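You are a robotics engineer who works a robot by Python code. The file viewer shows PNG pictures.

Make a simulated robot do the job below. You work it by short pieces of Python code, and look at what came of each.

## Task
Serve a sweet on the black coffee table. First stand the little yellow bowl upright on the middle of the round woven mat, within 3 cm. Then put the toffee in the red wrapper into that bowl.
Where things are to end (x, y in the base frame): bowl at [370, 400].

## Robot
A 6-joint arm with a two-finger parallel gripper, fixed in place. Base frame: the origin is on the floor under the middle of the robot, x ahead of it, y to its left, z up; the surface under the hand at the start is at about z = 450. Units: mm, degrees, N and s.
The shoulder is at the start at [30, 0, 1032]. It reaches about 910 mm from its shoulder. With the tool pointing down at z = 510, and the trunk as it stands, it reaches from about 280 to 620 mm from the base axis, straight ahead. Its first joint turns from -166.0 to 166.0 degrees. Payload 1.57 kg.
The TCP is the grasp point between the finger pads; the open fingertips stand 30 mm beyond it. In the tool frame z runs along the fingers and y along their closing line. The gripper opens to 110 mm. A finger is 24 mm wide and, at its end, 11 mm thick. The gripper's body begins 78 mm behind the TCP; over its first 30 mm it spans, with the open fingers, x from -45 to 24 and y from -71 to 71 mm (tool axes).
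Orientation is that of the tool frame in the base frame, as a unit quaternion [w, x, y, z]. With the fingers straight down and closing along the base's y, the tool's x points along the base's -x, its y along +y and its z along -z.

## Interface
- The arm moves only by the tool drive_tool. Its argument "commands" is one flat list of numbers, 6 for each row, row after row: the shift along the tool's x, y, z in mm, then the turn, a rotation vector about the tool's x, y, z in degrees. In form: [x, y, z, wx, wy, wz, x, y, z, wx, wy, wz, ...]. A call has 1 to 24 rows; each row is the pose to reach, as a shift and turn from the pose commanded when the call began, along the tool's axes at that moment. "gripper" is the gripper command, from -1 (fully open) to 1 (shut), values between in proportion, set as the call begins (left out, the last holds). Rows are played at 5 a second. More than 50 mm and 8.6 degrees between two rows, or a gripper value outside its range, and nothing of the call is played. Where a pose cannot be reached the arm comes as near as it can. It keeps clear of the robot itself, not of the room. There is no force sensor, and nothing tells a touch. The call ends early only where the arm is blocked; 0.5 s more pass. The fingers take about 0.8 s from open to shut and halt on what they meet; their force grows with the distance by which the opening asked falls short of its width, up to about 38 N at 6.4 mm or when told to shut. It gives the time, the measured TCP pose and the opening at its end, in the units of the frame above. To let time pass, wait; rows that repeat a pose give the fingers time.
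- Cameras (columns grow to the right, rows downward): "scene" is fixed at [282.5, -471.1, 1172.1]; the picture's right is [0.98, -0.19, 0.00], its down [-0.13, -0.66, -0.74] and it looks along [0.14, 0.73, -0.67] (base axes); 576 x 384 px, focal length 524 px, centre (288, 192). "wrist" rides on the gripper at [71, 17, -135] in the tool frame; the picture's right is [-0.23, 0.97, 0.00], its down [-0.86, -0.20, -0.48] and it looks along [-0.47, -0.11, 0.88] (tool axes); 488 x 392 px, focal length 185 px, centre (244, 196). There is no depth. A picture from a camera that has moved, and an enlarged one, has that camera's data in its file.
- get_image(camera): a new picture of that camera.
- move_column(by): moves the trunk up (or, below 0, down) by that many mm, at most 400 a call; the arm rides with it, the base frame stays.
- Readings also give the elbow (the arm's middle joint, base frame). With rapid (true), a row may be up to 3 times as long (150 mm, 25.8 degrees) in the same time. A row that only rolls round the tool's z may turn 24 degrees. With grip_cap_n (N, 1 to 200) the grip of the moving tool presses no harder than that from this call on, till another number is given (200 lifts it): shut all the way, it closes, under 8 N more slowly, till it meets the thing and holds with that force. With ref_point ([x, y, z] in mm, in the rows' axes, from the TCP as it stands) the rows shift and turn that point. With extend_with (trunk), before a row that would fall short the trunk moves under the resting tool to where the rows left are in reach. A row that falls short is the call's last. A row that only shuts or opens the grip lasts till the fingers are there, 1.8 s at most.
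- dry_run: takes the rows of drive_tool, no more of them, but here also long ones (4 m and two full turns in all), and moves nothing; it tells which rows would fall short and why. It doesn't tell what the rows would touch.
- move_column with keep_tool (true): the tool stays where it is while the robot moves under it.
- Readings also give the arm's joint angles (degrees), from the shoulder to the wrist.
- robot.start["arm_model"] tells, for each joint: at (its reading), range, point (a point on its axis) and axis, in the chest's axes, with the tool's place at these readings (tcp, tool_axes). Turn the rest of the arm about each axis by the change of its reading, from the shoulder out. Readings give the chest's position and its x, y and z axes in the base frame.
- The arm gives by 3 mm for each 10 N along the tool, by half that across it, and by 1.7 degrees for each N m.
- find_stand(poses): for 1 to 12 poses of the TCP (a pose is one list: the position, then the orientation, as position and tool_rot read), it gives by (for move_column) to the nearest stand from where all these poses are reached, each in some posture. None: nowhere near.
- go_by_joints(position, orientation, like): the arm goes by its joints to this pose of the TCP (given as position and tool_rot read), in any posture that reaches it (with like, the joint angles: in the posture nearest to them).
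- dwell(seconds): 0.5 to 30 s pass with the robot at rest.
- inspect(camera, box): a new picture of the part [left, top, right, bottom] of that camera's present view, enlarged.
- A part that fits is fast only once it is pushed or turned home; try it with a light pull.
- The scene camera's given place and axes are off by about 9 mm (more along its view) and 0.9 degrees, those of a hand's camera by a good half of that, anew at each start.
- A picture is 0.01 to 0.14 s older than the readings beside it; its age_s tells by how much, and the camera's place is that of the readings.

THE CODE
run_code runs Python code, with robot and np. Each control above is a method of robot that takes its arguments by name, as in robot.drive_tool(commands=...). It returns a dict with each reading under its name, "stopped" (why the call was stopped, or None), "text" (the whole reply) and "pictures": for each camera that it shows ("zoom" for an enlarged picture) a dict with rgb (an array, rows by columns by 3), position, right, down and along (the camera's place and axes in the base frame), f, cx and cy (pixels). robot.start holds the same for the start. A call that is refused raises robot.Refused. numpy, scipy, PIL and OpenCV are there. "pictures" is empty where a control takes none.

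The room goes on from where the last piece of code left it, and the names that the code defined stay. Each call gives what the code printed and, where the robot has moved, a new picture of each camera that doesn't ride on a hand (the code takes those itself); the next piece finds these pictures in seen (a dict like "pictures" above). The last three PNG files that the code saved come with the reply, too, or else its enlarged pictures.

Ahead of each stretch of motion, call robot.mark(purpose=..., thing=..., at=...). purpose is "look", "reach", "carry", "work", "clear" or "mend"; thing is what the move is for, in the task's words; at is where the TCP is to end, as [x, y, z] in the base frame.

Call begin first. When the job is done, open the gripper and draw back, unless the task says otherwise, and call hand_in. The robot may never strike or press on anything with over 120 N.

Request:
begin()

```text
The code runs in /workdir/runs/start0.
time_s: 0.0
position: [459.5, 132.8, 805.3]
tool_rot: [0.0, 0.0, 1.0, 0.0]
grip_width: 109.9
joint angles: [-17.1, 37.0, 0.0, 107.4, -10.7, 41.4, 6.4]
elbow: [257.7, 72.2, 1282.4]
trunk travel left (down, up): [-25.0, 565.0]
chest position: [-0.1, 0.1, 1032.4]
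chest axes: [[1.0, 0.0, 0.0], [0.0, 1.0, 0.0], [0.0, 0.0, 1.0]]
at 0 s; pictures: scene
```

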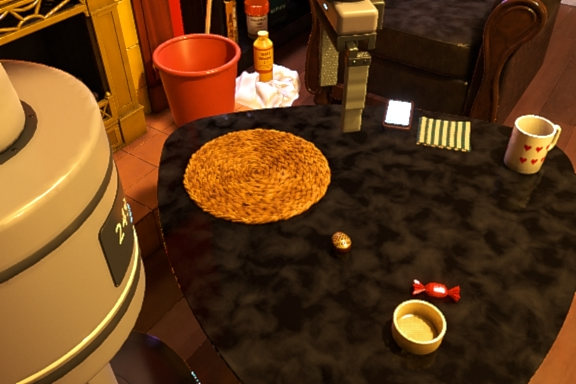

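```python
import numpy as np, json
from PIL import Image
print({k:v for k,v in robot.start.items() if k not in('pictures',)})
S0=robot.start['pictures']['scene']
print({k:v for k,v in S0.items() if k!='rgb'})
r=robot.get_image(camera='wrist'); W0=r['pictures']['wrist']
print({k:v for k,v in W0.items() if k!='rgb'})
Image.fromarray(W0['rgb']).resize((976,784),Image.LANCZOS).save('w0.png')
r=robot.inspect(camera='scene',box=[370,265,480,365]); Z1=r['pictures']['zoom']; Image.fromarray(Z1['rgb']).save('z1.png')
print({k:v for k,v in Z1.items() if k!='rgb'},Z1['rgb'].shape)
r=robot.inspect(camera='scene',box=[170,110,350,235]); Z2=r['pictures']['zoom']; Image.fromarray(Z2['rgb']).save('z2.png')
print({k:v for k,v in Z2.items() if k!='rgb'},Z2['rgb'].shape)
```

```text
{'stopped': None, 'text': 'time_s: 0.0\nposition: [459.5, 132.8, 805.3]\ntool_rot: [0.0, 0.0, 1.0, 0.0]\ngrip_width: 109.9\njoint angles: [-17.1, 37.0, 0.0, 107.4, -10.7, 41.4, 6.4]\nelbow: [257.7, 72.2, 1282.4]\ntrunk travel left (down, up): [-25.0, 565.0]\nchest position: [-0.1, 0.1, 1032.4]\nchest axes: [[1.0, 0.0, 0.0], [0.0, 1.0, 0.0], [0.0, 0.0, 1.0]]', 'time_s': 0.0, 'position': [459.5, 132.8, 805.3], 'tool_rot': [0.0, 0.0, 1.0, 0.0], 'grip_width': 109.9, 'joint angles': [-17.1, 37.0, 0.0, 107.4, -10.7, 41.4, 6.4], 'elbow': [257.7, 72.2, 1282.4], 'trunk travel left (down, up)': [-25.0, 565.0], 'chest position': [-0.1, 0.1, 1032.4], 'chest axes': [[1.0, 0.0, 0.0], [0.0, 1.0, 0.0], [0.0, 0.0, 1.0]], 'arm_model': {'at': [-17.15, 36.96, 0.0, 107.42, -10.69, 41.37, 6.44], 'range': [[-164.0, 164.0], [-84.0, 118.0], [0.0, 0.0], [2.0, 147.0], [-164.0, 164.0], [-164.0, 164.0], [-172.0, 172.0]], 'point': [[30.0, 0.0, -161.9], [30.0, 0.0, 0.0], [89.2, 18.3, 82.3], [255.1, 69.4, 252.3], [339.8, 95.6, 191.1], [459.7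, 132.6, 16.0], [459.7, 132.6, -54.0]], 'axis': [[0.0, 0.0, -1.0], [-0.2948, 0.9555, 0.0], [0.0, 0.0, 0.0], [-0.2948, 0.9555, 0.0], [0.5566, 0.1717, -0.8128], [-0.0973, 0.8605, -0.5001], [0.0, 0.0, -1.0]], 'slides': [False, False, False, False, False, False, False], 'tcp': [459.7, 132.6, -227.0], 'tool_axes': [[-1.0, -0.0001, 0.0], [-0.0001, 1.0, 0.0], [0.0, 0.0, -1.0]]}}
{'position': array([ 282.5, -471.1, 1172.1]), 'right': array([ 0.9817, -0.1905,  0.    ]), 'down': array([-0.1276, -0.6576, -0.7424]), 'along': array([ 0.1415,  0.7288, -0.6699]), 'f': 523.6, 'cx': 288.0, 'cy': 192.0, 'age_s': 0.05}
{'position': array([387.6, 148.6, 940.9]), 'right': array([2.261e-01, 9.741e-01, 1.000e-04]), 'down': array([ 0.8558, -0.1987,  0.4776]), 'along': array([ 0.4652, -0.1078, -0.8786]), 'f': 185.3, 'cx': 244.0, 'cy': 196.0, 'age_s': 0.036}
{'position': array([ 282.5, -471.1, 1172.1]), 'right': array([ 0.9817, -0.1905,  0.    ]), 'down': array([-0.1276, -0.6576, -0.7424]), 'along': array([ 0.1415,  0.7288, -0.6699]), 'f': 2010.7, 'cx': -238.1, 'cy': -280.3, 'age_s': 0.05} (384, 576, 3)
{'position': array([ 282.5, -471.1, 1172.1]), 'right': array([ 0.9817, -0.1905,  0.    ]), 'down': array([-0.1276, -0.6576, -0.7424]), 'along': array([ 0.1415,  0.7288, -0.6699]), 'f': 1608.5, 'cx': 374.0, 'cy': 251.9, 'age_s': 0.05} (384, 576, 3)
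at 0 s; pictures: w0.png, z1.png, z2.png
```

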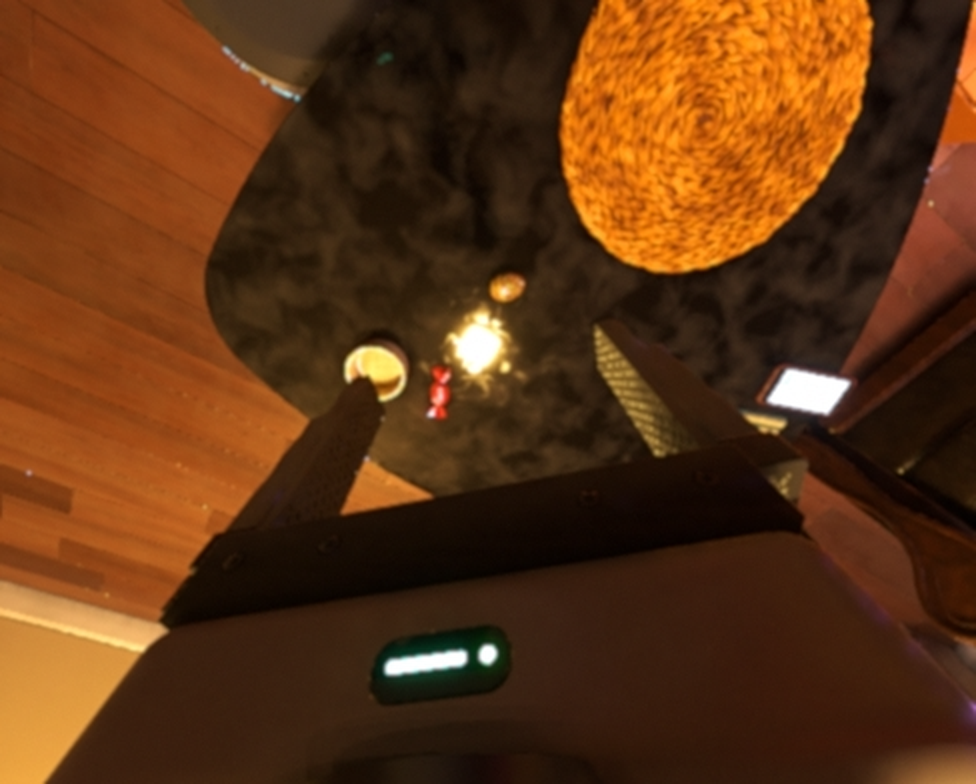

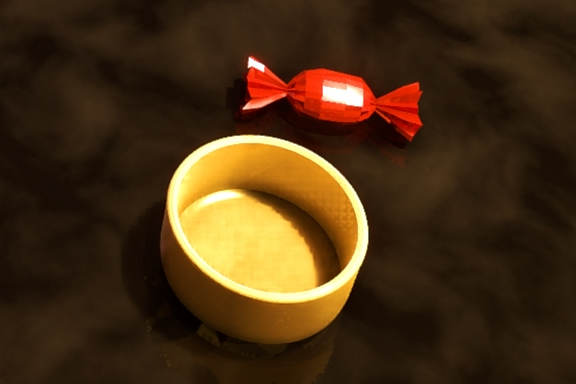

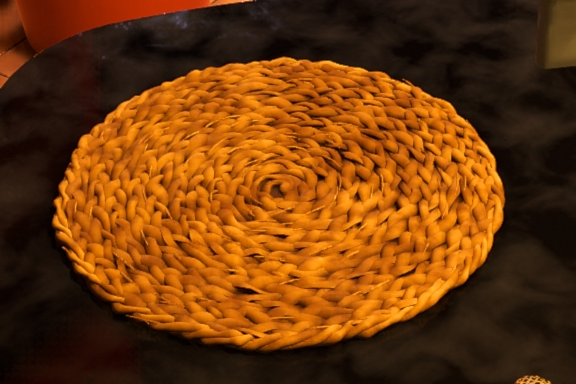

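```python
def ray(P,u,v):
    d=np.array(P['along'])+np.array(P['right'])*(u-P['cx'])/P['f']+np.array(P['down'])*(v-P['cy'])/P['f']
    return np.array(P['position'],float),d/np.linalg.norm(d)
def onz(P,u,v,z):
    o,d=ray(P,u,v); return o+d*(z-o[2])/d[2]
def proj(P,X):
    d=np.array(X,float)-P['position']; a=d@P['along']
    return np.array([P['cx']+P['f']*(d@P['right'])/a,P['cy']+P['f']*(d@P['down'])/a])
def tri(*rs):
    A=np.zeros((3,3));b=np.zeros(3)
    for o,d in rs:
        M=np.eye(3)-np.outer(d,d);A+=M;b+=M@o
    X=np.linalg.solve(A,b)
    return X,[np.linalg.norm(np.cross(X-o,d)) for o,d in rs]
print('mat',tri(ray(Z2,277,189),ray(W0,706/2,120/2)))
print('toffee',tri(ray(Z1,331,96),ray(W0,440/2,393/2)))
print('bowl rim',tri(ray(Z1,267,217),ray(W0,375/2,373/2)))
print('gold',tri(ray(S0,341.5,241.5),ray(W0,507/2,287/2)))
for z in (450,455,460): print(z,onz(Z2,277,189,z),onz(W0,353,60,z),onz(Z1,331,96,z+10),onz(W0,220,196.5,z+10))
r=robot.inspect(camera='wrist',box=[160,155,250,225]); Z3=r['pictures']['zoom']; Image.fromarray(Z3['rgb']).save('z3.png')
print({k:v for k,v in Z3.items() if k!='rgb'},Z3['rgb'].shape)
r=robot.inspect(camera='wrist',box=[270,0,445,145]); Z4=r['pictures']['zoom']; Image.fromarray(Z4['rgb']).save('z4.png')
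print({k:v for k,v in Z4.items() if k!='rgb'},Z4['rgb'].shape)
```

```text
mat (array([378.19466474, 391.13835211, 451.54332608]), [np.float64(2.5833677520090035), np.float64(2.5833677520089937)])
toffee (array([632.16196021,  18.34569286, 454.10018781]), [np.float64(1.2567120962730207), np.float64(1.2567120962731295)])
bowl rim (array([568.7643036 , -52.33823271, 481.86758416]), [np.float64(1.9158173690069435), np.float64(1.915817369006687)])
gold (array([499.98744311, 147.67337176, 464.2162423 ]), [np.float64(2.173391268269543), np.float64(2.1733912682694814)])
450 [380.85272723 391.99576114 450.        ] [375.65371153 392.65136555 450.        ] [630.67608241  14.71446508 460.        ] [627.81030163  20.05952559 460.        ]
455 [380.17170849 386.01947142 455.        ] [375.77538894 390.16561116 455.        ] [628.23136901  11.30332574 465.        ] [625.31279382  21.39598301 465.        ]
460 [379.49068974 380.0431817  460.        ] [375.89706635 387.67985678 460.        ] [625.78665561   7.8921864  470.        ] [622.815286    22.73244043 470.        ]
{'position': array([387.6, 148.6, 940.9]), 'right': array([2.261e-01, 9.741e-01, 1.000e-04]), 'down': array([ 0.8558, -0.1987,  0.4776]), 'along': array([ 0.4652, -0.1078, -0.8786]), 'f': 1004.8, 'cx': 455.5, 'cy': 228.5, 'age_s': 0.036} (392, 488, 3)
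{'position': array([387.6, 148.6, 940.9]), 'right': array([2.261e-01, 9.741e-01, 1.000e-04]), 'down': array([ 0.8558, -0.1987,  0.4776]), 'along': array([ 0.4652, -0.1078, -0.8786]), 'f': 501.0, 'cx': -62.8, 'cy': 529.9, 'age_s': 0.036} (392, 488, 3)
at 0 s; pictures: z3.png, z4.png
```

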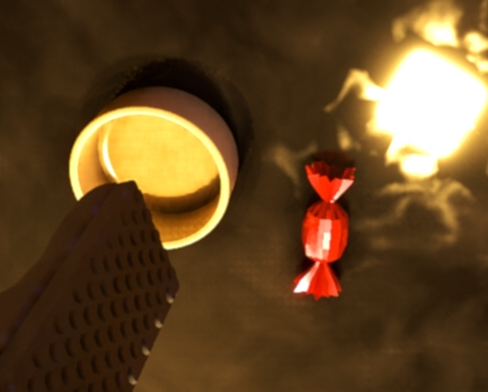

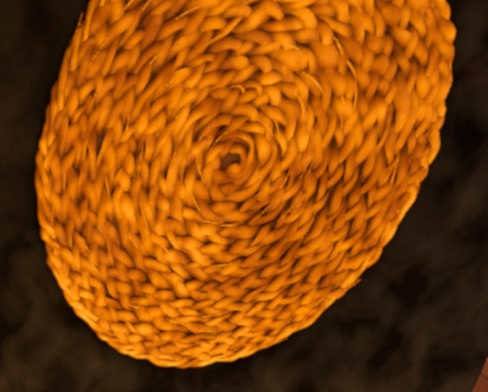

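```python
import cv2
from scipy.optimize import least_squares
def up(P,box,s,name,marks=()):
    im=Image.fromarray(P['rgb']).crop(box); im=im.resize((im.width*s,im.height*s),Image.BICUBIC)
    a=np.array(im)
    for m in marks:
        cv2.circle(a,(int((m[0]-box[0])*s),int((m[1]-box[1])*s)),2,(0,255,255),-1)
    Image.fromarray(a).save(name)
def circ(c,r,n=60):
    t=np.linspace(0,2*np.pi,n,endpoint=False); return np.c_[c[0]+r*np.cos(t),c[1]+r*np.sin(t),np.full(n,c[2])]
p1=[(167,200),(176,170),(200,147),(247,135),(300,146),(345,178),(368,228),(361,262),(330,290),(283,301),(230,289),(185,250)]
p3=[(70,170),(82,131),(130,107),(180,115),(216,147),(230,188),(216,228),(180,248)]
for z in (478,482,486,490):
    out=[]
    for P,pts in((Z1,p1),(Z3,p3)):
        X=np.array([onz(P,u,v,z) for u,v in pts])
        f=least_squares(lambda q:np.hypot(X[:,0]-q[0],X[:,1]-q[1])-q[2],[570,-50,38]); out.append((f.x.round(1),np.abs(f.fun).max().round(1)))
    print(z,out)
X=np.array([onz(Z1,u,v,484) for u,v in p1]); c=least_squares(lambda q:np.hypot(X[:,0]-q[0],X[:,1]-q[1])-q[2],[570,-50,38]).x
m=[proj(Z1,p) for p in np.r_[circ([c[0],c[1],484],c[2]),circ([c[0],c[1],448],c[2]-2)]]
up(Z1,(130,30,450,370),3,'a.png',m)
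up(Z3,(50,50,380,320),3,'b.png')
```

```text
478 [(array([572.7, -48.6,  39.6]), np.float64(0.5)), (array([570.4, -53.8,  40.7]), np.float64(0.5))]
482 [(array([571.1, -51.1,  39.4]), np.float64(0.5)), (array([568.8, -52.1,  40.3]), np.float64(0.5))]
486 [(array([569.4, -53.5,  39.2]), np.float64(0.5)), (array([567.3, -50.3,  40. ]), np.float64(0.5))]
490 [(array([567.7, -55.9,  38.9]), np.float64(0.5)), (array([565.7, -48.6,  39.6]), np.float64(0.5))]
at 0 s; pictures: a.png, b.png
```

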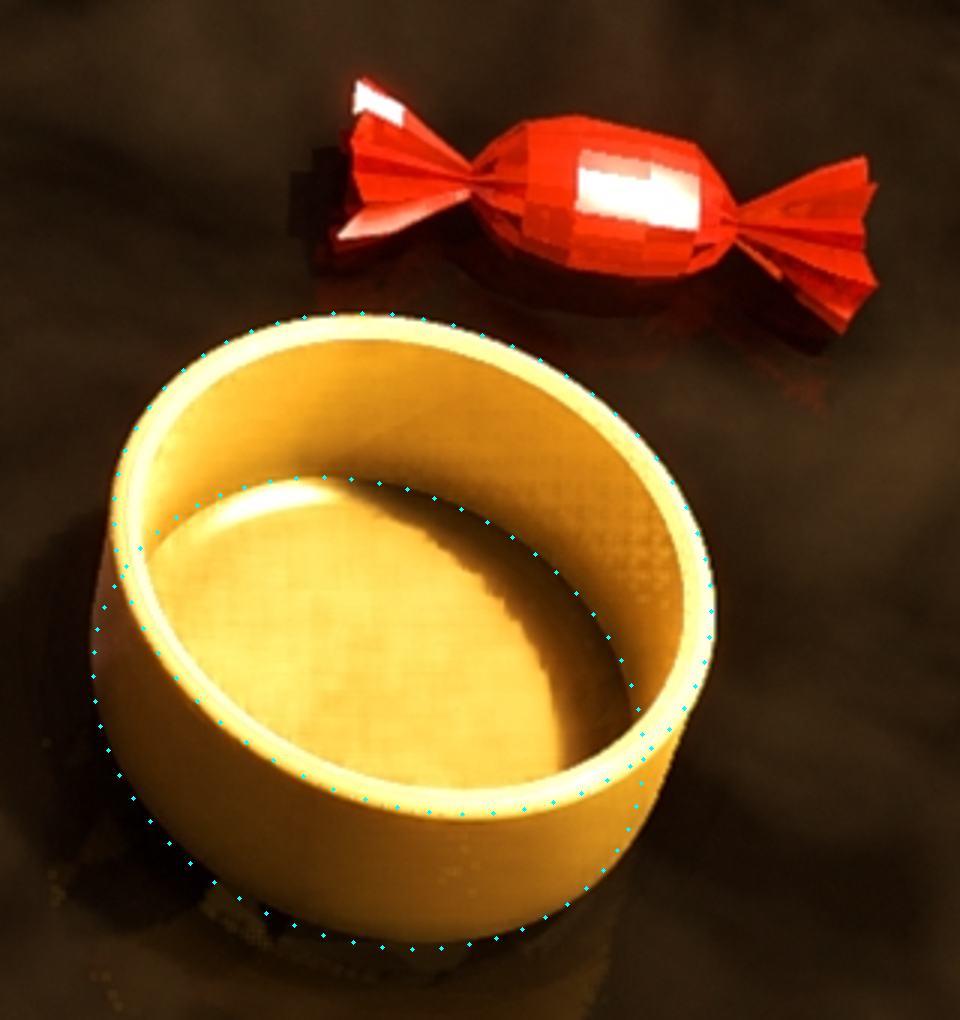

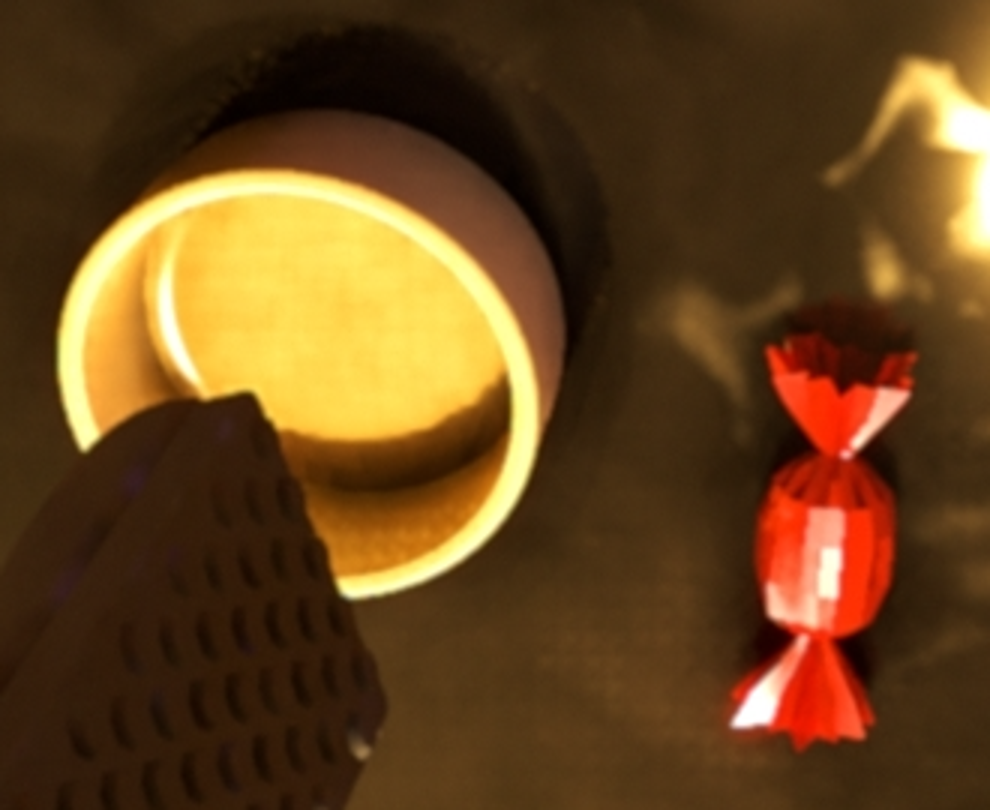

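```python
from scipy.spatial.transform import Rotation as R
def A(u,v): return (130+u/3,30+v/3)
def B(u,v): return (50+u/3,50+v/3)
print('neck1',tri(ray(Z1,*A(472,181)),ray(Z3,*B(843,456))))
print('neck2',tri(ray(Z1,*A(737,222)),ray(Z3,*B(818,636))))
for n,p in dict(n1=(472,181),n2=(737,222),e1a=(362,77),e1b=(338,238),e2a=(868,157),e2b=(845,333),e2c=(878,287),e2d=(878,184),bt=(620,118),bb=(605,275)).items(): print(n,onz(Z1,*A(*p),456).round(1))
for n,p in dict(n1=(843,456),n2=(818,636),e1a=(766,346),e1b=(917,354),e2a=(730,722),e2b=(874,722),bl=(757,548),br=(895,552)).items(): print(n,onz(Z3,*B(*p),456).round(1))
Xi=np.array([onz(Z1,*A(*p),484) for p in [(137,510),(200,390),(370,338),(560,400),(683,600),(640,720),(470,789),(250,718)]])
print(least_squares(lambda q:np.hypot(Xi[:,0]-q[0],Xi[:,1]-q[1])-q[2],[570,-50,38]).x)
r=robot.inspect(camera='scene',box=[270,0,430,140]); Z5=r['pictures']['zoom']; Image.fromarray(Z5['rgb']).resize((1152,768),Image.BICUBIC).save('z5.png')
R0=R.from_quat([0,1,0,0])
def ori(yaw,tilt=0):
    # tilt>0: fingers lean outward (away from robot)
    return R.from_euler('z',yaw,degrees=True)*R.from_euler('y',-tilt,degrees=True)*R0
def q(rot):
    x,y,z,w=rot.as_quat(); return [float(w),float(x),float(y),float(z)]
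print(ori(0,10).as_matrix().round(2))
for p,y,t in [([569,-52,485],10,0),([631,18,480],-12,0),([631,18,480],-12,10),([370,400,490],40,0)]:
    try: print(p,y,t,robot.find_stand(poses=[p+q(ori(y,t))])['text'])
    except Exception as e: print(e)
```

```text
neck1 (array([615.66495664,  26.18144099, 452.55083697]), [np.float64(0.7901529175245121), np.float64(0.7901529175245088)])
neck2 (array([650.5901404 ,  11.09050527, 453.42348117]), [np.float64(0.7830697253693848), np.float64(0.7830697253693082)])
n1 [614.9  24.  456. ]
n2 [650.1   9.6 456. ]
e1a [606.1  45.4 456. ]
e1b [591.8  18.  456. ]
e2a [674.  17. 456.]
e2b [657.3 -11.8 456. ]
e2c [665.4  -5.1 456. ]
e2d [673.4  12.1 456. ]
bt [640.9  30.8 456. ]
bb [627.4   4.4 456. ]
n1 [613.2  27.1 456. ]
n2 [648.3  11.9 456. ]
e1a [589.1  20.  456. ]
e1b [596.7  45.7 456. ]
e2a [662.7  -9.8 456. ]
e2b [668.8  16.8 456. ]
bl [627.8   6.4 456. ]
br [634.4  30.8 456. ]
[569.95877383 -52.46468594  35.6337924 ]
[[-0.98  0.    0.17]
 [ 0.    1.    0.  ]
 [-0.17  0.   -0.98]]
[569, -52, 485] 10 0 by: 0.0
[631, 18, 480] -12 0 by: None
[631, 18, 480] -12 10 by: None
[370, 400, 490] 40 0 by: 0.0
at 0 s; pictures: scene, z5.png
```

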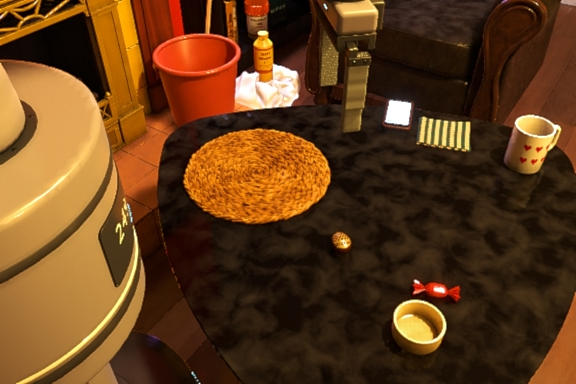

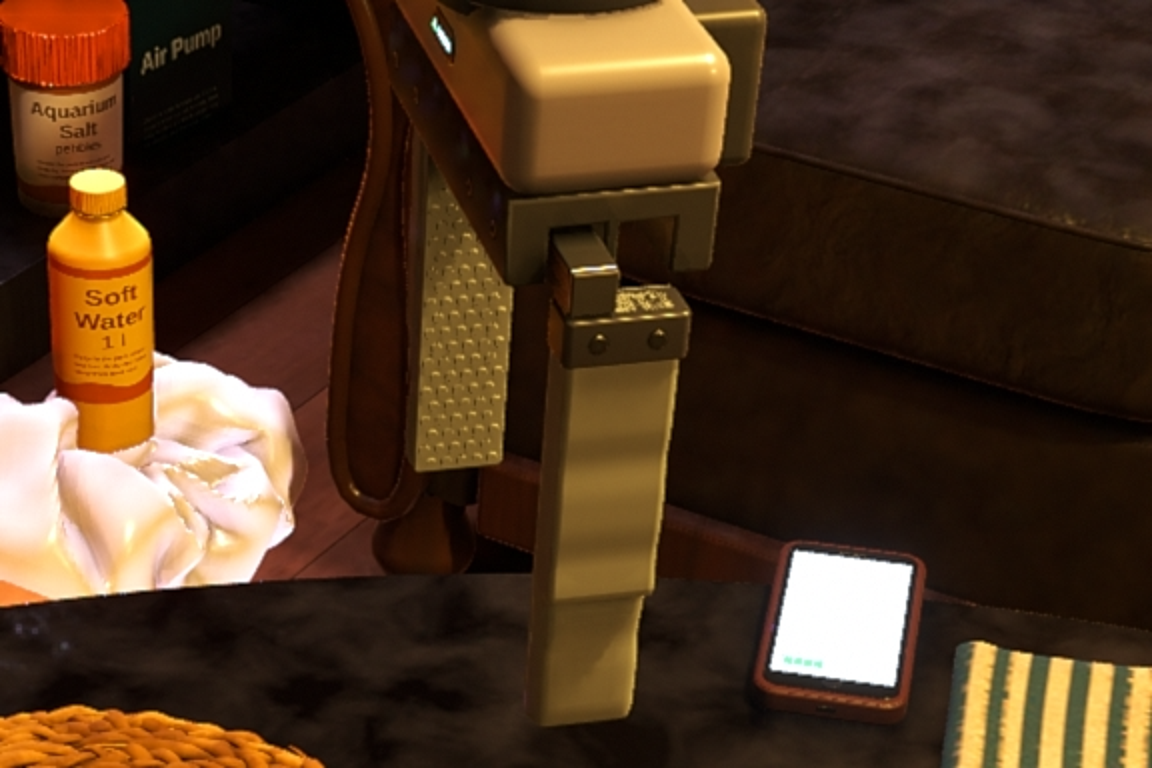

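```python
state={'p':np.array(robot.start['position']),'R':R0}
def rows_for(poses,p0=None,Rc=None):
    p0=state['p'] if p0 is None else p0; Rc=state['R'] if Rc is None else Rc
    out=[]
    for p,r in poses:
        out+=list(Rc.inv().apply(np.array(p,float)-p0))+list((Rc.inv()*r).as_rotvec(degrees=True))
    return [float(round(x,3)) for x in out]
for p,y,t in [([569,-52,484],10,0),([569,-52,484],0,0),([631,18,480],-23,10),([625,20,478],-23,15),([622,21,477],-23,20),([622,21,477],-23,25),([620,22,476],-23,30),([370,400,490],40,0),([370,400,500],40,-15)]:
    try: print(p,y,t,robot.dry_run(commands=rows_for([(p,ori(y,t))]))['text'],'\n')
    except Exception as e: print(e)
```

```text
[569, -52, 484] 10 0 every row is in reach 

[569, -52, 484] 0 0 every row is in reach 

[631, 18, 480] -23 10 every row is in reach 

[625, 20, 478] -23 15 every row is in reach 

[622, 21, 477] -23 20 every row is in reach 

[622, 21, 477] -23 25 every row is in reach 

[620, 22, 476] -23 30 every row is in reach 

[370, 400, 490] 40 0 every row is in reach 

[370, 400, 500] 40 -15 every row is in reach
at 0 s; pictures: scene
```

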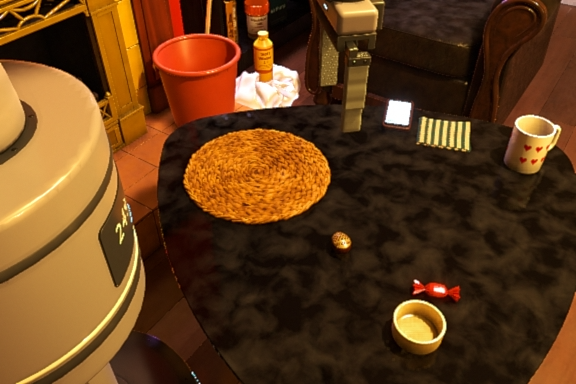

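```python
from scipy.spatial.transform import Slerp
from math import comb
def bez(ctrl,t):
    n=len(ctrl)-1; return sum(comb(n,i)*(1-t)**(n-i)*t**i*np.array(c,float) for i,c in enumerate(ctrl))
def plan(ctrl,R1,step=38,astep=6.5,nmin=3,rspan=(0,1)):
    ctrl=[state['p']]+[np.array(c,float) for c in ctrl]
    T=np.linspace(0,1,400); P=np.array([bez(ctrl,t) for t in T]); s=np.r_[0,np.cumsum(np.linalg.norm(np.diff(P,axis=0),axis=1))]; L=max(s[-1],1e-6)
    sl=Slerp([0,1],R.concatenate([state['R'],R1]))
    for n in range(nmin,25):
        u=np.arange(0,n+1)/n; e=0.35*u+0.65*(0.5-0.5*np.cos(np.pi*u))
        pts=np.array([[np.interp(x*L,s,P[:,k]) for k in range(3)] for x in e])
        rs=sl(np.clip((e-rspan[0])/(rspan[1]-rspan[0]),0,1))
        if np.linalg.norm(np.diff(pts,axis=0),axis=1).max()<=step and np.degrees((rs[:-1].inv()*rs[1:]).magnitude()).max()<=astep: break
    return [(pts[i],rs[i]) for i in range(1,n+1)]
def go(poses,**kw):
    r=robot.drive_tool(commands=rows_for(poses),**kw)
    state['p'],state['R']=np.array(poses[-1][0],float),poses[-1][1]
    w,x,y,z=r['tool_rot']; Rm=R.from_quat([x,y,z,w])
    print('stopped',r['stopped'],'t',r['time_s'],'pos',r['position'],'err',(np.array(r['position'])-state['p']).round(1),'rot err',(Rm*state['R'].inv()).as_rotvec(degrees=True).round(2),'grip',r['grip_width'],'joints',r['joint angles'],'chest',r['chest position'])
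    if r['stopped']: print(r['text'])
    return r
def shot(cam,name=None,box=None,s=2):
    r=robot.inspect(camera=cam,box=box) if box else robot.get_image(camera=cam)
    P=r['pictures']['zoom' if box else cam]
    if name:
        im=Image.fromarray(P['rgb']); im.resize((im.width*s,im.height*s),Image.BICUBIC).save(name)
    return P
ps=plan([[560,-40,700],[569,-52,565]],ori(15))
print(len(ps),robot.dry_run(commands=rows_for(ps))['text'])
robot.mark(purpose='reach',thing='little yellow bowl',at=[569,-52,484])
r=go(ps,gripper=-1)
W1=shot('wrist','w1.png')
```

```text
12 every row is in reach
stopped None t 2.9 pos [566.8, -53.2, 564.5] err [-2.2 -1.2 -0.5] rot err [-0.11 -0.01  0.06] grip 109.9 joints [5.5, 79.4, 0.0, 69.2, -9.4, 36.3, -29.8] chest [-0.2, 0.0, 1032.4]
at 3 s; pictures: scene, w1.png
```

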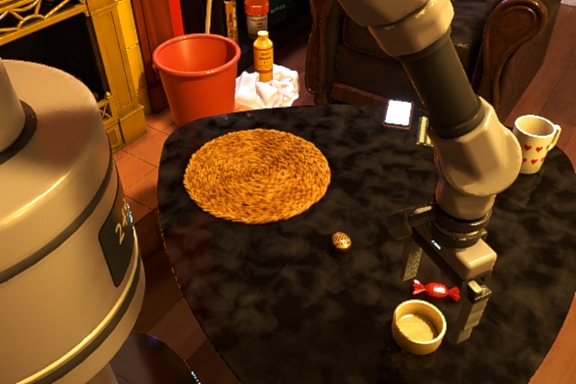

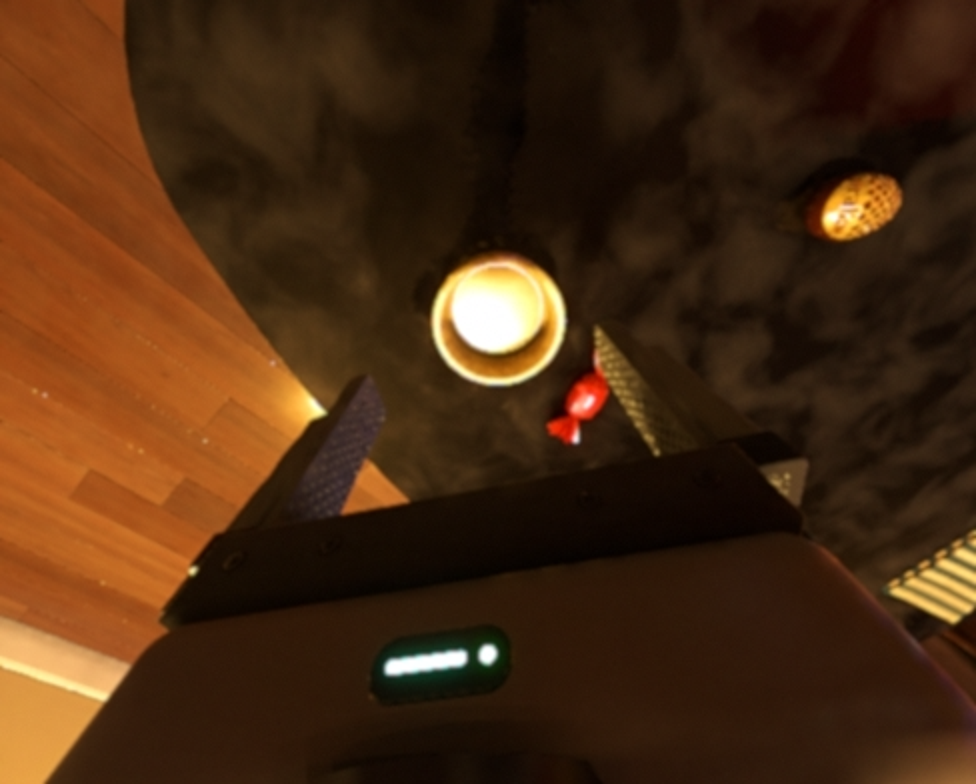

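```python
Z6=shot('wrist','z6.png',[205,115,315,230])
Z7=shot('scene','z7.png',[370,215,510,365])
Z8=shot('wrist','z8.png',[150,140,350,260])
for P in (Z6,Z7,Z8): print({k:v for k,v in P.items() if k!='rgb'})
```

```text
{'position': array([494.5, -55.1, 700.5]), 'right': array([-0.0332,  0.9994, -0.0014]), 'down': array([0.8776, 0.0298, 0.4786]), 'along': array([ 0.4784,  0.0148, -0.878 ]), 'f': 631.6, 'cx': 189.5, 'cy': 276.1, 'age_s': 0.047}
{'position': array([ 282.5, -471.1, 1172.1]), 'right': array([ 0.9817, -0.1905,  0.    ]), 'down': array([-0.1276, -0.6576, -0.7424]), 'along': array([ 0.1415,  0.7288, -0.6699]), 'f': 1340.4, 'cx': -101.1, 'cy': -58.9, 'age_s': 0.028}
{'position': array([494.5, -55.1, 700.5]), 'right': array([-0.0332,  0.9994, -0.0014]), 'down': array([0.8776, 0.0298, 0.4786]), 'along': array([ 0.4784,  0.0148, -0.878 ]), 'f': 452.1, 'cx': 229.4, 'cy': 186.2, 'age_s': 0.047}
at 3 s; pictures: z6.png, z7.png, z8.png
```

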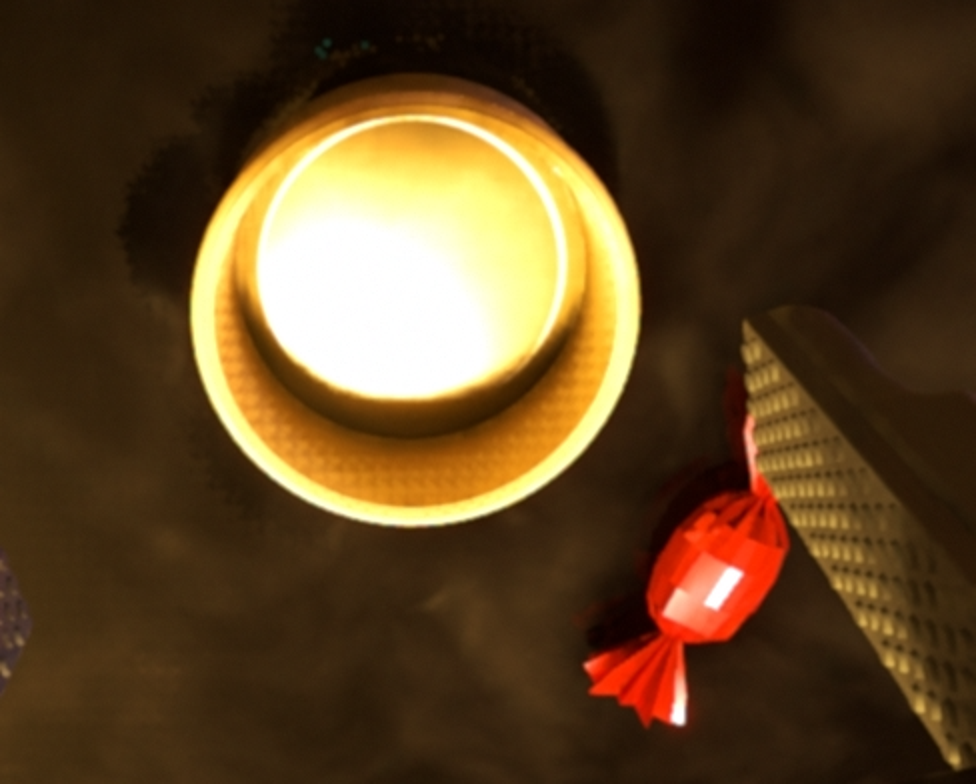

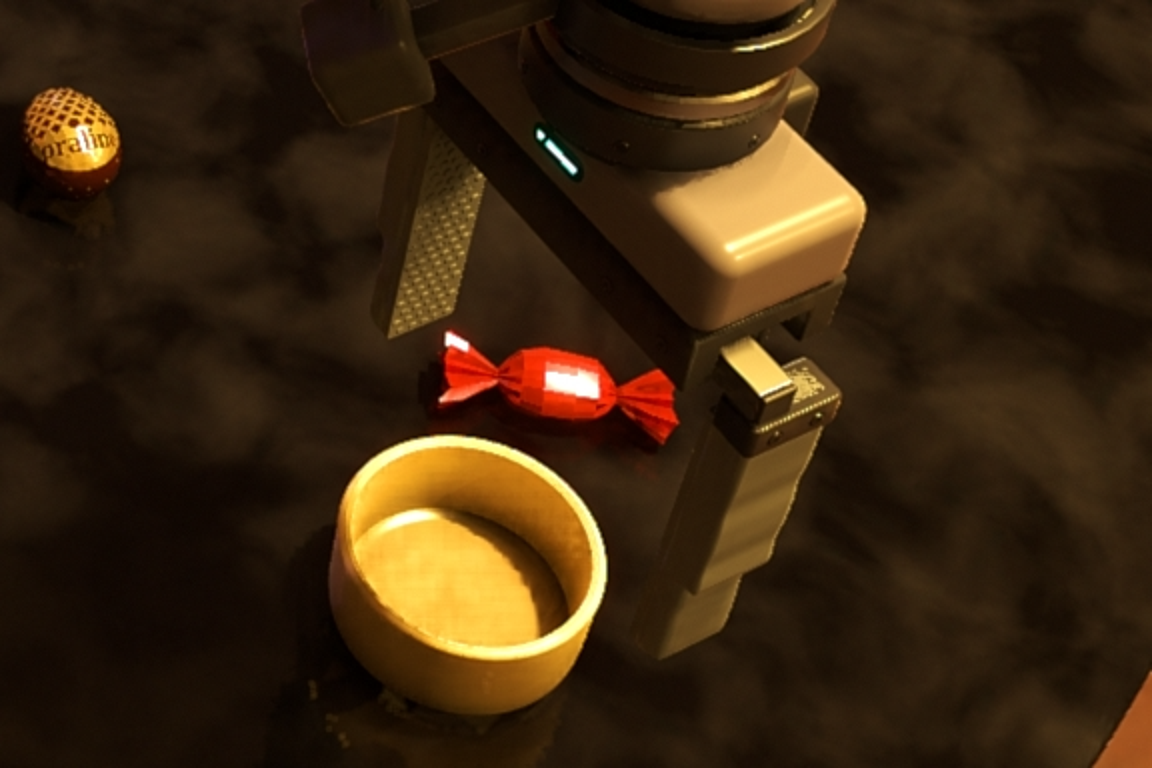

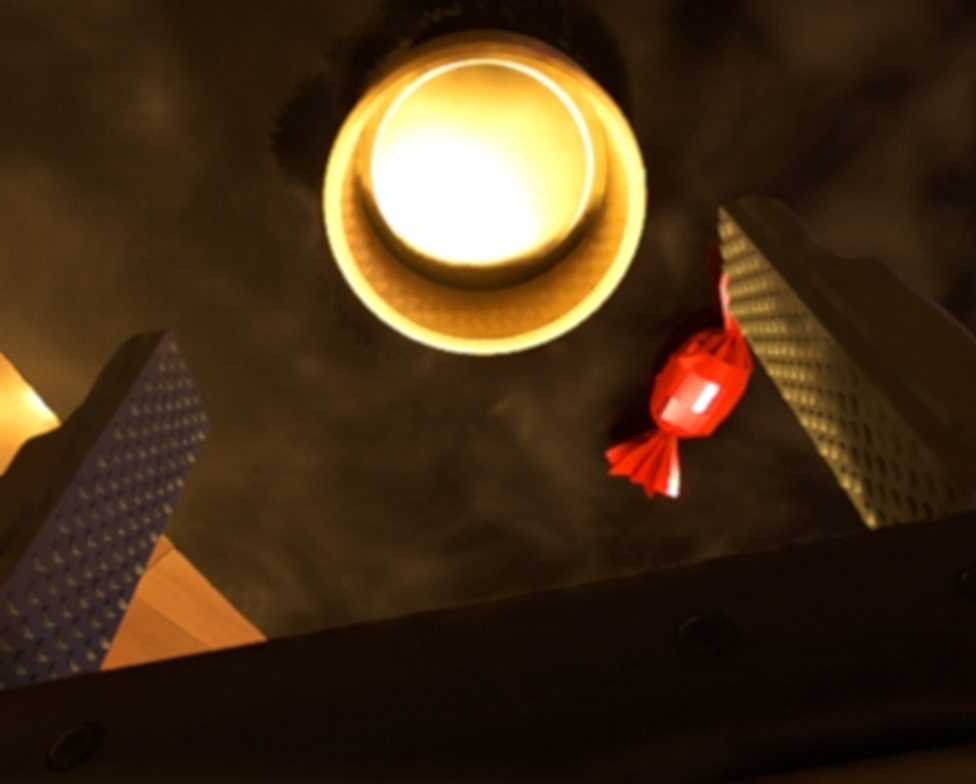

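```python
def toolpose(r):
    w,x,y,z=r['tool_rot']; return np.array(r['position'],float),R.from_quat([x,y,z,w])
T0=toolpose(robot.start); T1=toolpose(r) if 'tool_rot' in r else None
print(T1[0])
def corr(P,x,T=None):
    Q=dict(P)
    if T is None:
        dR=R.from_rotvec(x[3:6],degrees=True); Q['position']=P['position']+x[0:3]
    else:
        dR=R.from_rotvec(T[1].apply(x[9:12]),degrees=True); Q['position']=P['position']+T[1].apply(x[6:9])
    for k in('right','down','along'): Q[k]=dR.apply(P[k])
    return Q
p6=[(u/2,v/2) for u,v in [(191,310),(200,380),(250,460),(330,512),(415,527),(510,506),(590,440),(632,360),(640,305),(625,230),(205,245),(250,170),(580,160)]]
obs_fix=[(Z8,T1,T1,(12,-55,30),(85,165)),(Z8,T1,T1,(-12,-55,30),(105.5,212.5)),(Z8,T1,T1,(12,55,30),(360,103.5)),
(Z7,None,T1,(12,55,30),(194,169)),(Z7,None,T1,(-12,55,30),(227.5,156)),(Z7,None,T1,(12,-66,30),(330,329.5)),(Z7,None,T1,(-12,-66,30),(362,315)),
(Z5,None,T0,(12,55,30),(208.5,235.5)),(Z5,None,T0,(-12,55,30),(251,231)),(Z5,None,T0,(12,-66,30),(270,363)),(Z5,None,T0,(-12,-66,30),(316,358.5))]
pts={'n1':[(Z1,None,A(472,181)),(Z3,T0,B(843,456))],
'n2':[(Z1,None,A(737,222)),(Z3,T0,B(818,636)),(Z6,T1,(672/2,638/2))],
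'mat':[(Z2,None,(277,189)),(Z4,T0,(230,159))],
'gold':[(S0,None,(341.5,241.5)),(W0,T0,(253.5,143.5)),(W1,T1,(853/2,206/2))]}
rims=[(Z1,None,p1),(Z3,T0,p3),(Z6,T1,p6)]
def res(x,show=False):
    out=list(x[0:3]/6)+list(x[3:6]/0.6)+list(x[6:9]/3.5)+list(x[9:12]/0.35)
    for P,Tc,T,l,uv in obs_fix:
        Q=corr(P,x,Tc); X=T[0]+T[1].apply(l); o,d=ray(Q,*uv); e=np.cross(X-o,d); out+=list(e/1.0)
        if show: print('fix',l,np.linalg.norm(e).round(1))
    for k,ob in pts.items():
        rs=[ray(corr(P,x,T),*uv) for P,T,uv in ob]; X,_=tri(*rs)
        for o,d in rs: out+=list(np.cross(X-o,d)/(2 if k=='gold' else 0.8))
        if show: print(k,X.round(1),np.round(_,1))
    for P,T,pp in rims:
        Q=corr(P,x,T); X=np.array([onz(Q,u,v,x[14]) for u,v in pp]); e=np.hypot(X[:,0]-x[12],X[:,1]-x[13])-x[15]; out+=list(e/0.8)
        if show: print('rim',e.round(1))
    return np.array(out)
x0=np.r_[np.zeros(12),569,-52,484,39.5]
res(x0,True)
f=least_squares(res,x0); xb=f.x; print(xb.round(2)); res(xb,True); print(np.sqrt(np.diag(np.linalg.inv(f.jac.T@f.jac))).round(2))
```

```text
[566.8 -53.2 564.5]
fix (12, -55, 30) 6.8
fix (-12, -55, 30) 6.0
fix (12, 55, 30) 6.4
fix (12, 55, 30) 12.9
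fix (-12, 55, 30) 13.4
fix (12, -66, 30) 14.7
fix (-12, -66, 30) 13.6
fix (12, 55, 30) 12.7
fix (-12, 55, 30) 12.3
fix (12, -66, 30) 12.9
fix (-12, -66, 30) 11.8
n1 [615.7  26.2 452.6] [0.8 0.8]
n2 [649.6  13.2 454.5] [2.8 1.8 4. ]
mat [376.8 387.6 454.9] [3.6 3.6]
gold [497.9 147.  468.4] [4.  1.4 2.7]
rim [-1.1 -1.1 -0.9 -0.6  0.1  1.   1.5  1.1 -0.1 -0.4 -0.5 -1.7]
rim [ 0.1  1.1  1.5  2.4  1.3  0.9  0.6 -0.2]
rim [-5.  -5.2 -4.9 -3.3 -1.1  1.7  3.6  5.4  6.1  6.1 -4.3 -2.4  5.6]
[-7.5900e+00  1.5600e+00 -1.9400e+00  4.2000e-01  1.4000e-01  2.4000e-01
  5.1500e+00  2.5000e+00  1.1300e+00 -2.7000e-01  2.6000e-01  6.0000e-02
  5.5907e+02 -4.4880e+01  4.8499e+02  3.9390e+01]
fix (12, -55, 30) 0.2
fix (-12, -55, 30) 0.7
fix (12, 55, 30) 0.7
fix (12, 55, 30) 0.6
fix (-12, 55, 30) 0.1
fix (12, -66, 30) 2.0
fix (-12, -66, 30) 1.0
fix (12, 55, 30) 0.2
fix (-12, 55, 30) 0.6
fix (12, -66, 30) 1.0
fix (-12, -66, 30) 0.4
n1 [603.9  32.5 456.5] [0.3 0.3]
n2 [638.6  17.6 457.4] [0.2 0.1 0.3]
mat [366.6 390.  461.8] [0.2 0.2]
gold [489.2 152.4 468.1] [1.2 0.1 1.3]
rim [ 0.3  0.3  0.1 -0.3 -0.4 -0.2  0.1  0.  -0.6 -0.2  0.3 -0.4]
rim [ 0.3  0.6  0.1  0.6 -0.2  0.   0.6  0.4]
rim [-0.   0.3  0.2  0.1  0.   0.1 -0.5 -0.2 -0.1 -0.2 -0.5 -0.6 -0.2]
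[2.81 2.88 2.42 0.23 0.16 0.19 0.8  0.62 1.13 0.17 0.15 0.18 0.71 0.66
 1.37 0.2 ]
at 3 s; pictures: none, as the robot has not moved
```

```python
robot.mark(purpose='reach',thing='little yellow bowl',at=[560,-44.5,486])
ps=plan([[560,-44.5,540],[560,-44.5,486]],ori(15),step=26)
r=go(ps)
W2a=shot('wrist','w2a.png',[130,110,370,290]); T2a=toolpose(r)
r=go([(state['p'],state['R'])],gripper=1,grip_cap_n=22)
T2=toolpose(r)
W2=shot('wrist','w2.png',[130,110,370,290]); Z9=shot('scene','z9.png',[360,250,500,375])
```

```text
stopped None t 4.1 pos [559.8, -43.5, 486.5] err [-0.2  1.   0.5] rot err [-0.11 -0.01  0.06] grip 109.9 joints [4.7, 91.7, 0.0, 58.4, -9.0, 34.7, -28.5] chest [0.0, 0.1, 1032.4]
stopped None t 6.2 pos [560.8, -44.4, 486.9] err [0.8 0.1 0.9] rot err [-0.1  -0.13  0.06] grip 77.1 joints [4.7, 91.6, 0.0, 58.4, -9.2, 34.7, -28.4] chest [-0.1, 0.1, 1032.4]
at 6 s; pictures: scene, w2a.png, w2.png, z9.png
```

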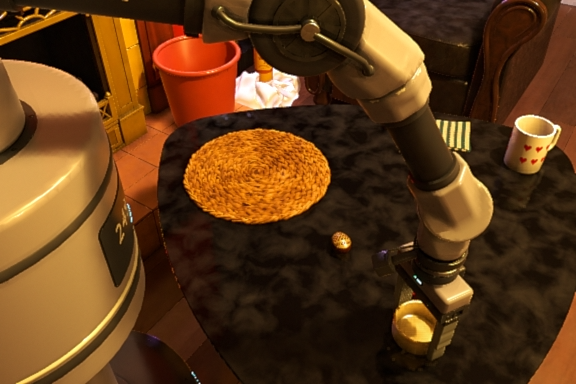

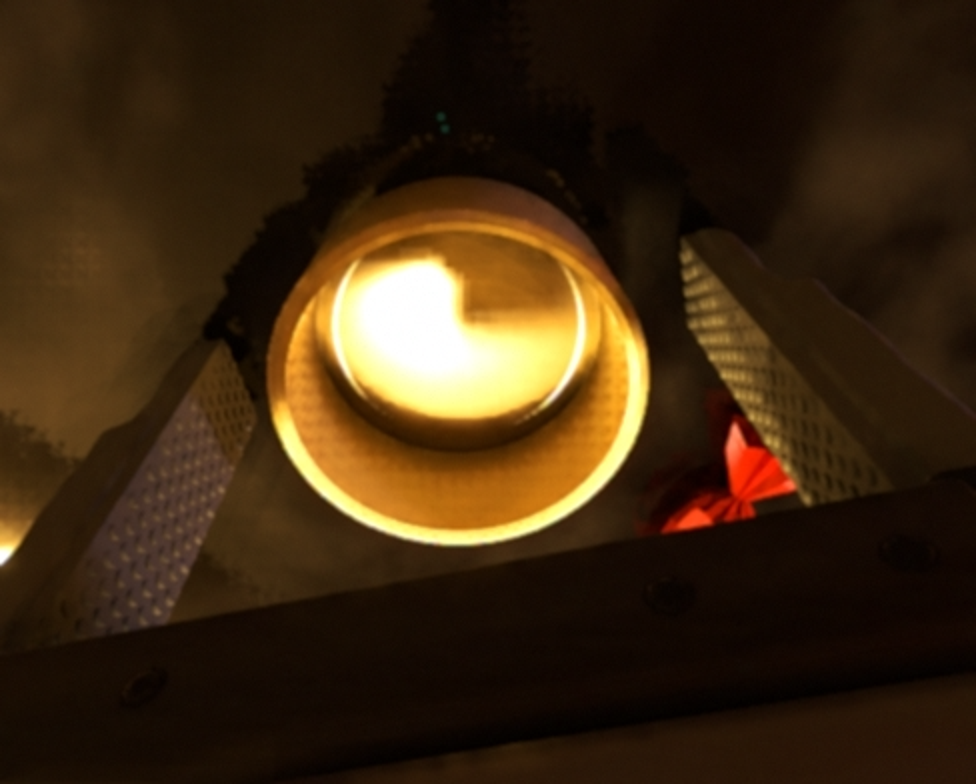

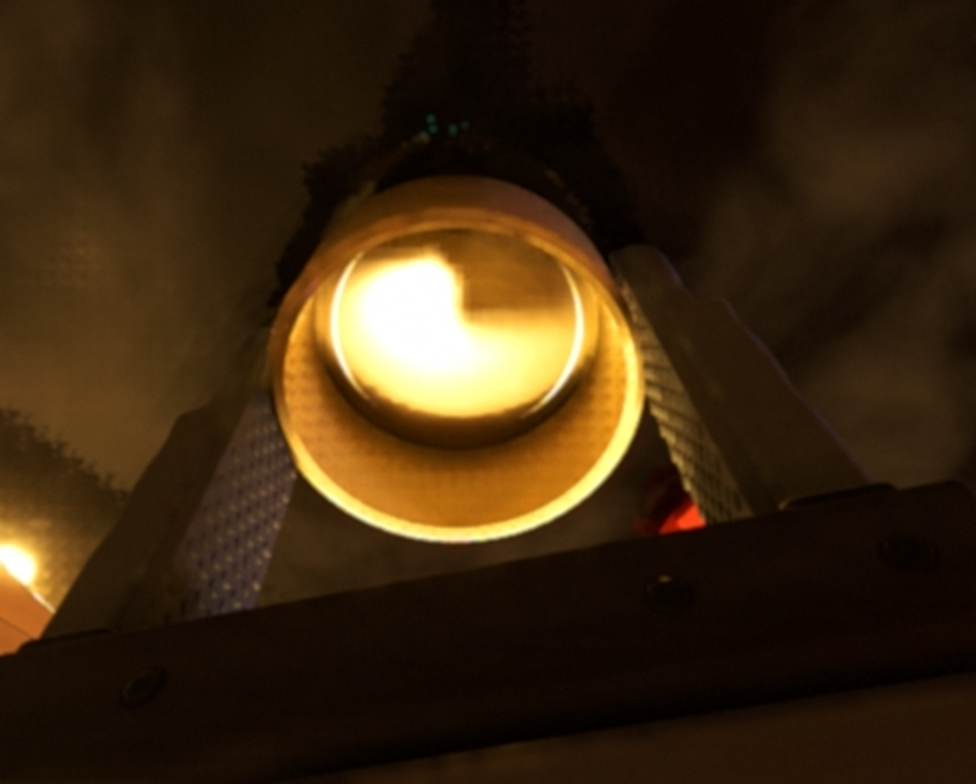

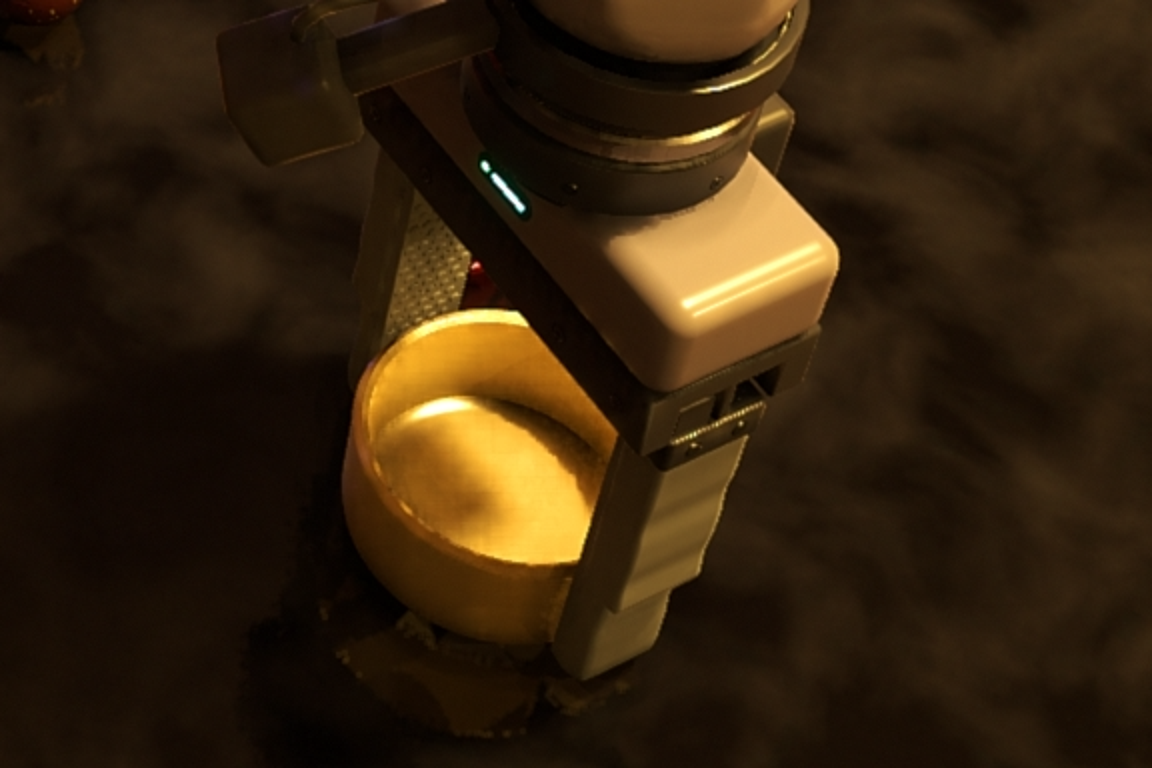

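```python
ps=plan([[560,-44.5,590],[520,130,610],[369,396,610],[369,396,530]],ori(42),step=40,rspan=(0.08,0.92))
print(len(ps),[p.round(0).tolist() for p,_ in ps],robot.dry_run(commands=rows_for(ps))['text'])
robot.mark(purpose='carry',thing='little yellow bowl',at=[369,396,495])
r=go(ps); T3=toolpose(r)
W3=shot('wrist','w3.png'); Z10=shot('scene','z10.png',[170,100,350,235]); W3z=shot('wrist','w3z.png',[130,60,370,290])
```

```text
19 [[560.0, -43.0, 499.0], [558.0, -39.0, 515.0], [555.0, -27.0, 533.0], [549.0, -7.0, 550.0], [541.0, 18.0, 564.0], [530.0, 48.0, 574.0], [518.0, 81.0, 582.0], [504.0, 115.0, 588.0], [488.0, 151.0, 592.0], [472.0, 188.0, 594.0], [456.0, 223.0, 593.0], [440.0, 258.0, 592.0], [424.0, 290.0, 588.0], [410.0, 320.0, 583.0], [396.0, 346.0, 576.0], [385.0, 367.0, 567.0], [376.0, 384.0, 555.0], [370.0, 394.0, 542.0], [369.0, 396.0, 530.0]] every row is in reach
stopped None t 10.5 pos [368.4, 395.2, 527.8] err [-0.6 -0.8 -2.2] rot err [0.07 0.15 0.09] grip 0.1 joints [-49.3, 82.9, 0.0, 70.4, -7.7, 31.0, -0.8] chest [-0.1, 0.0, 1032.4]
at 10 s; pictures: scene, w3.png, z10.png, w3z.png
```

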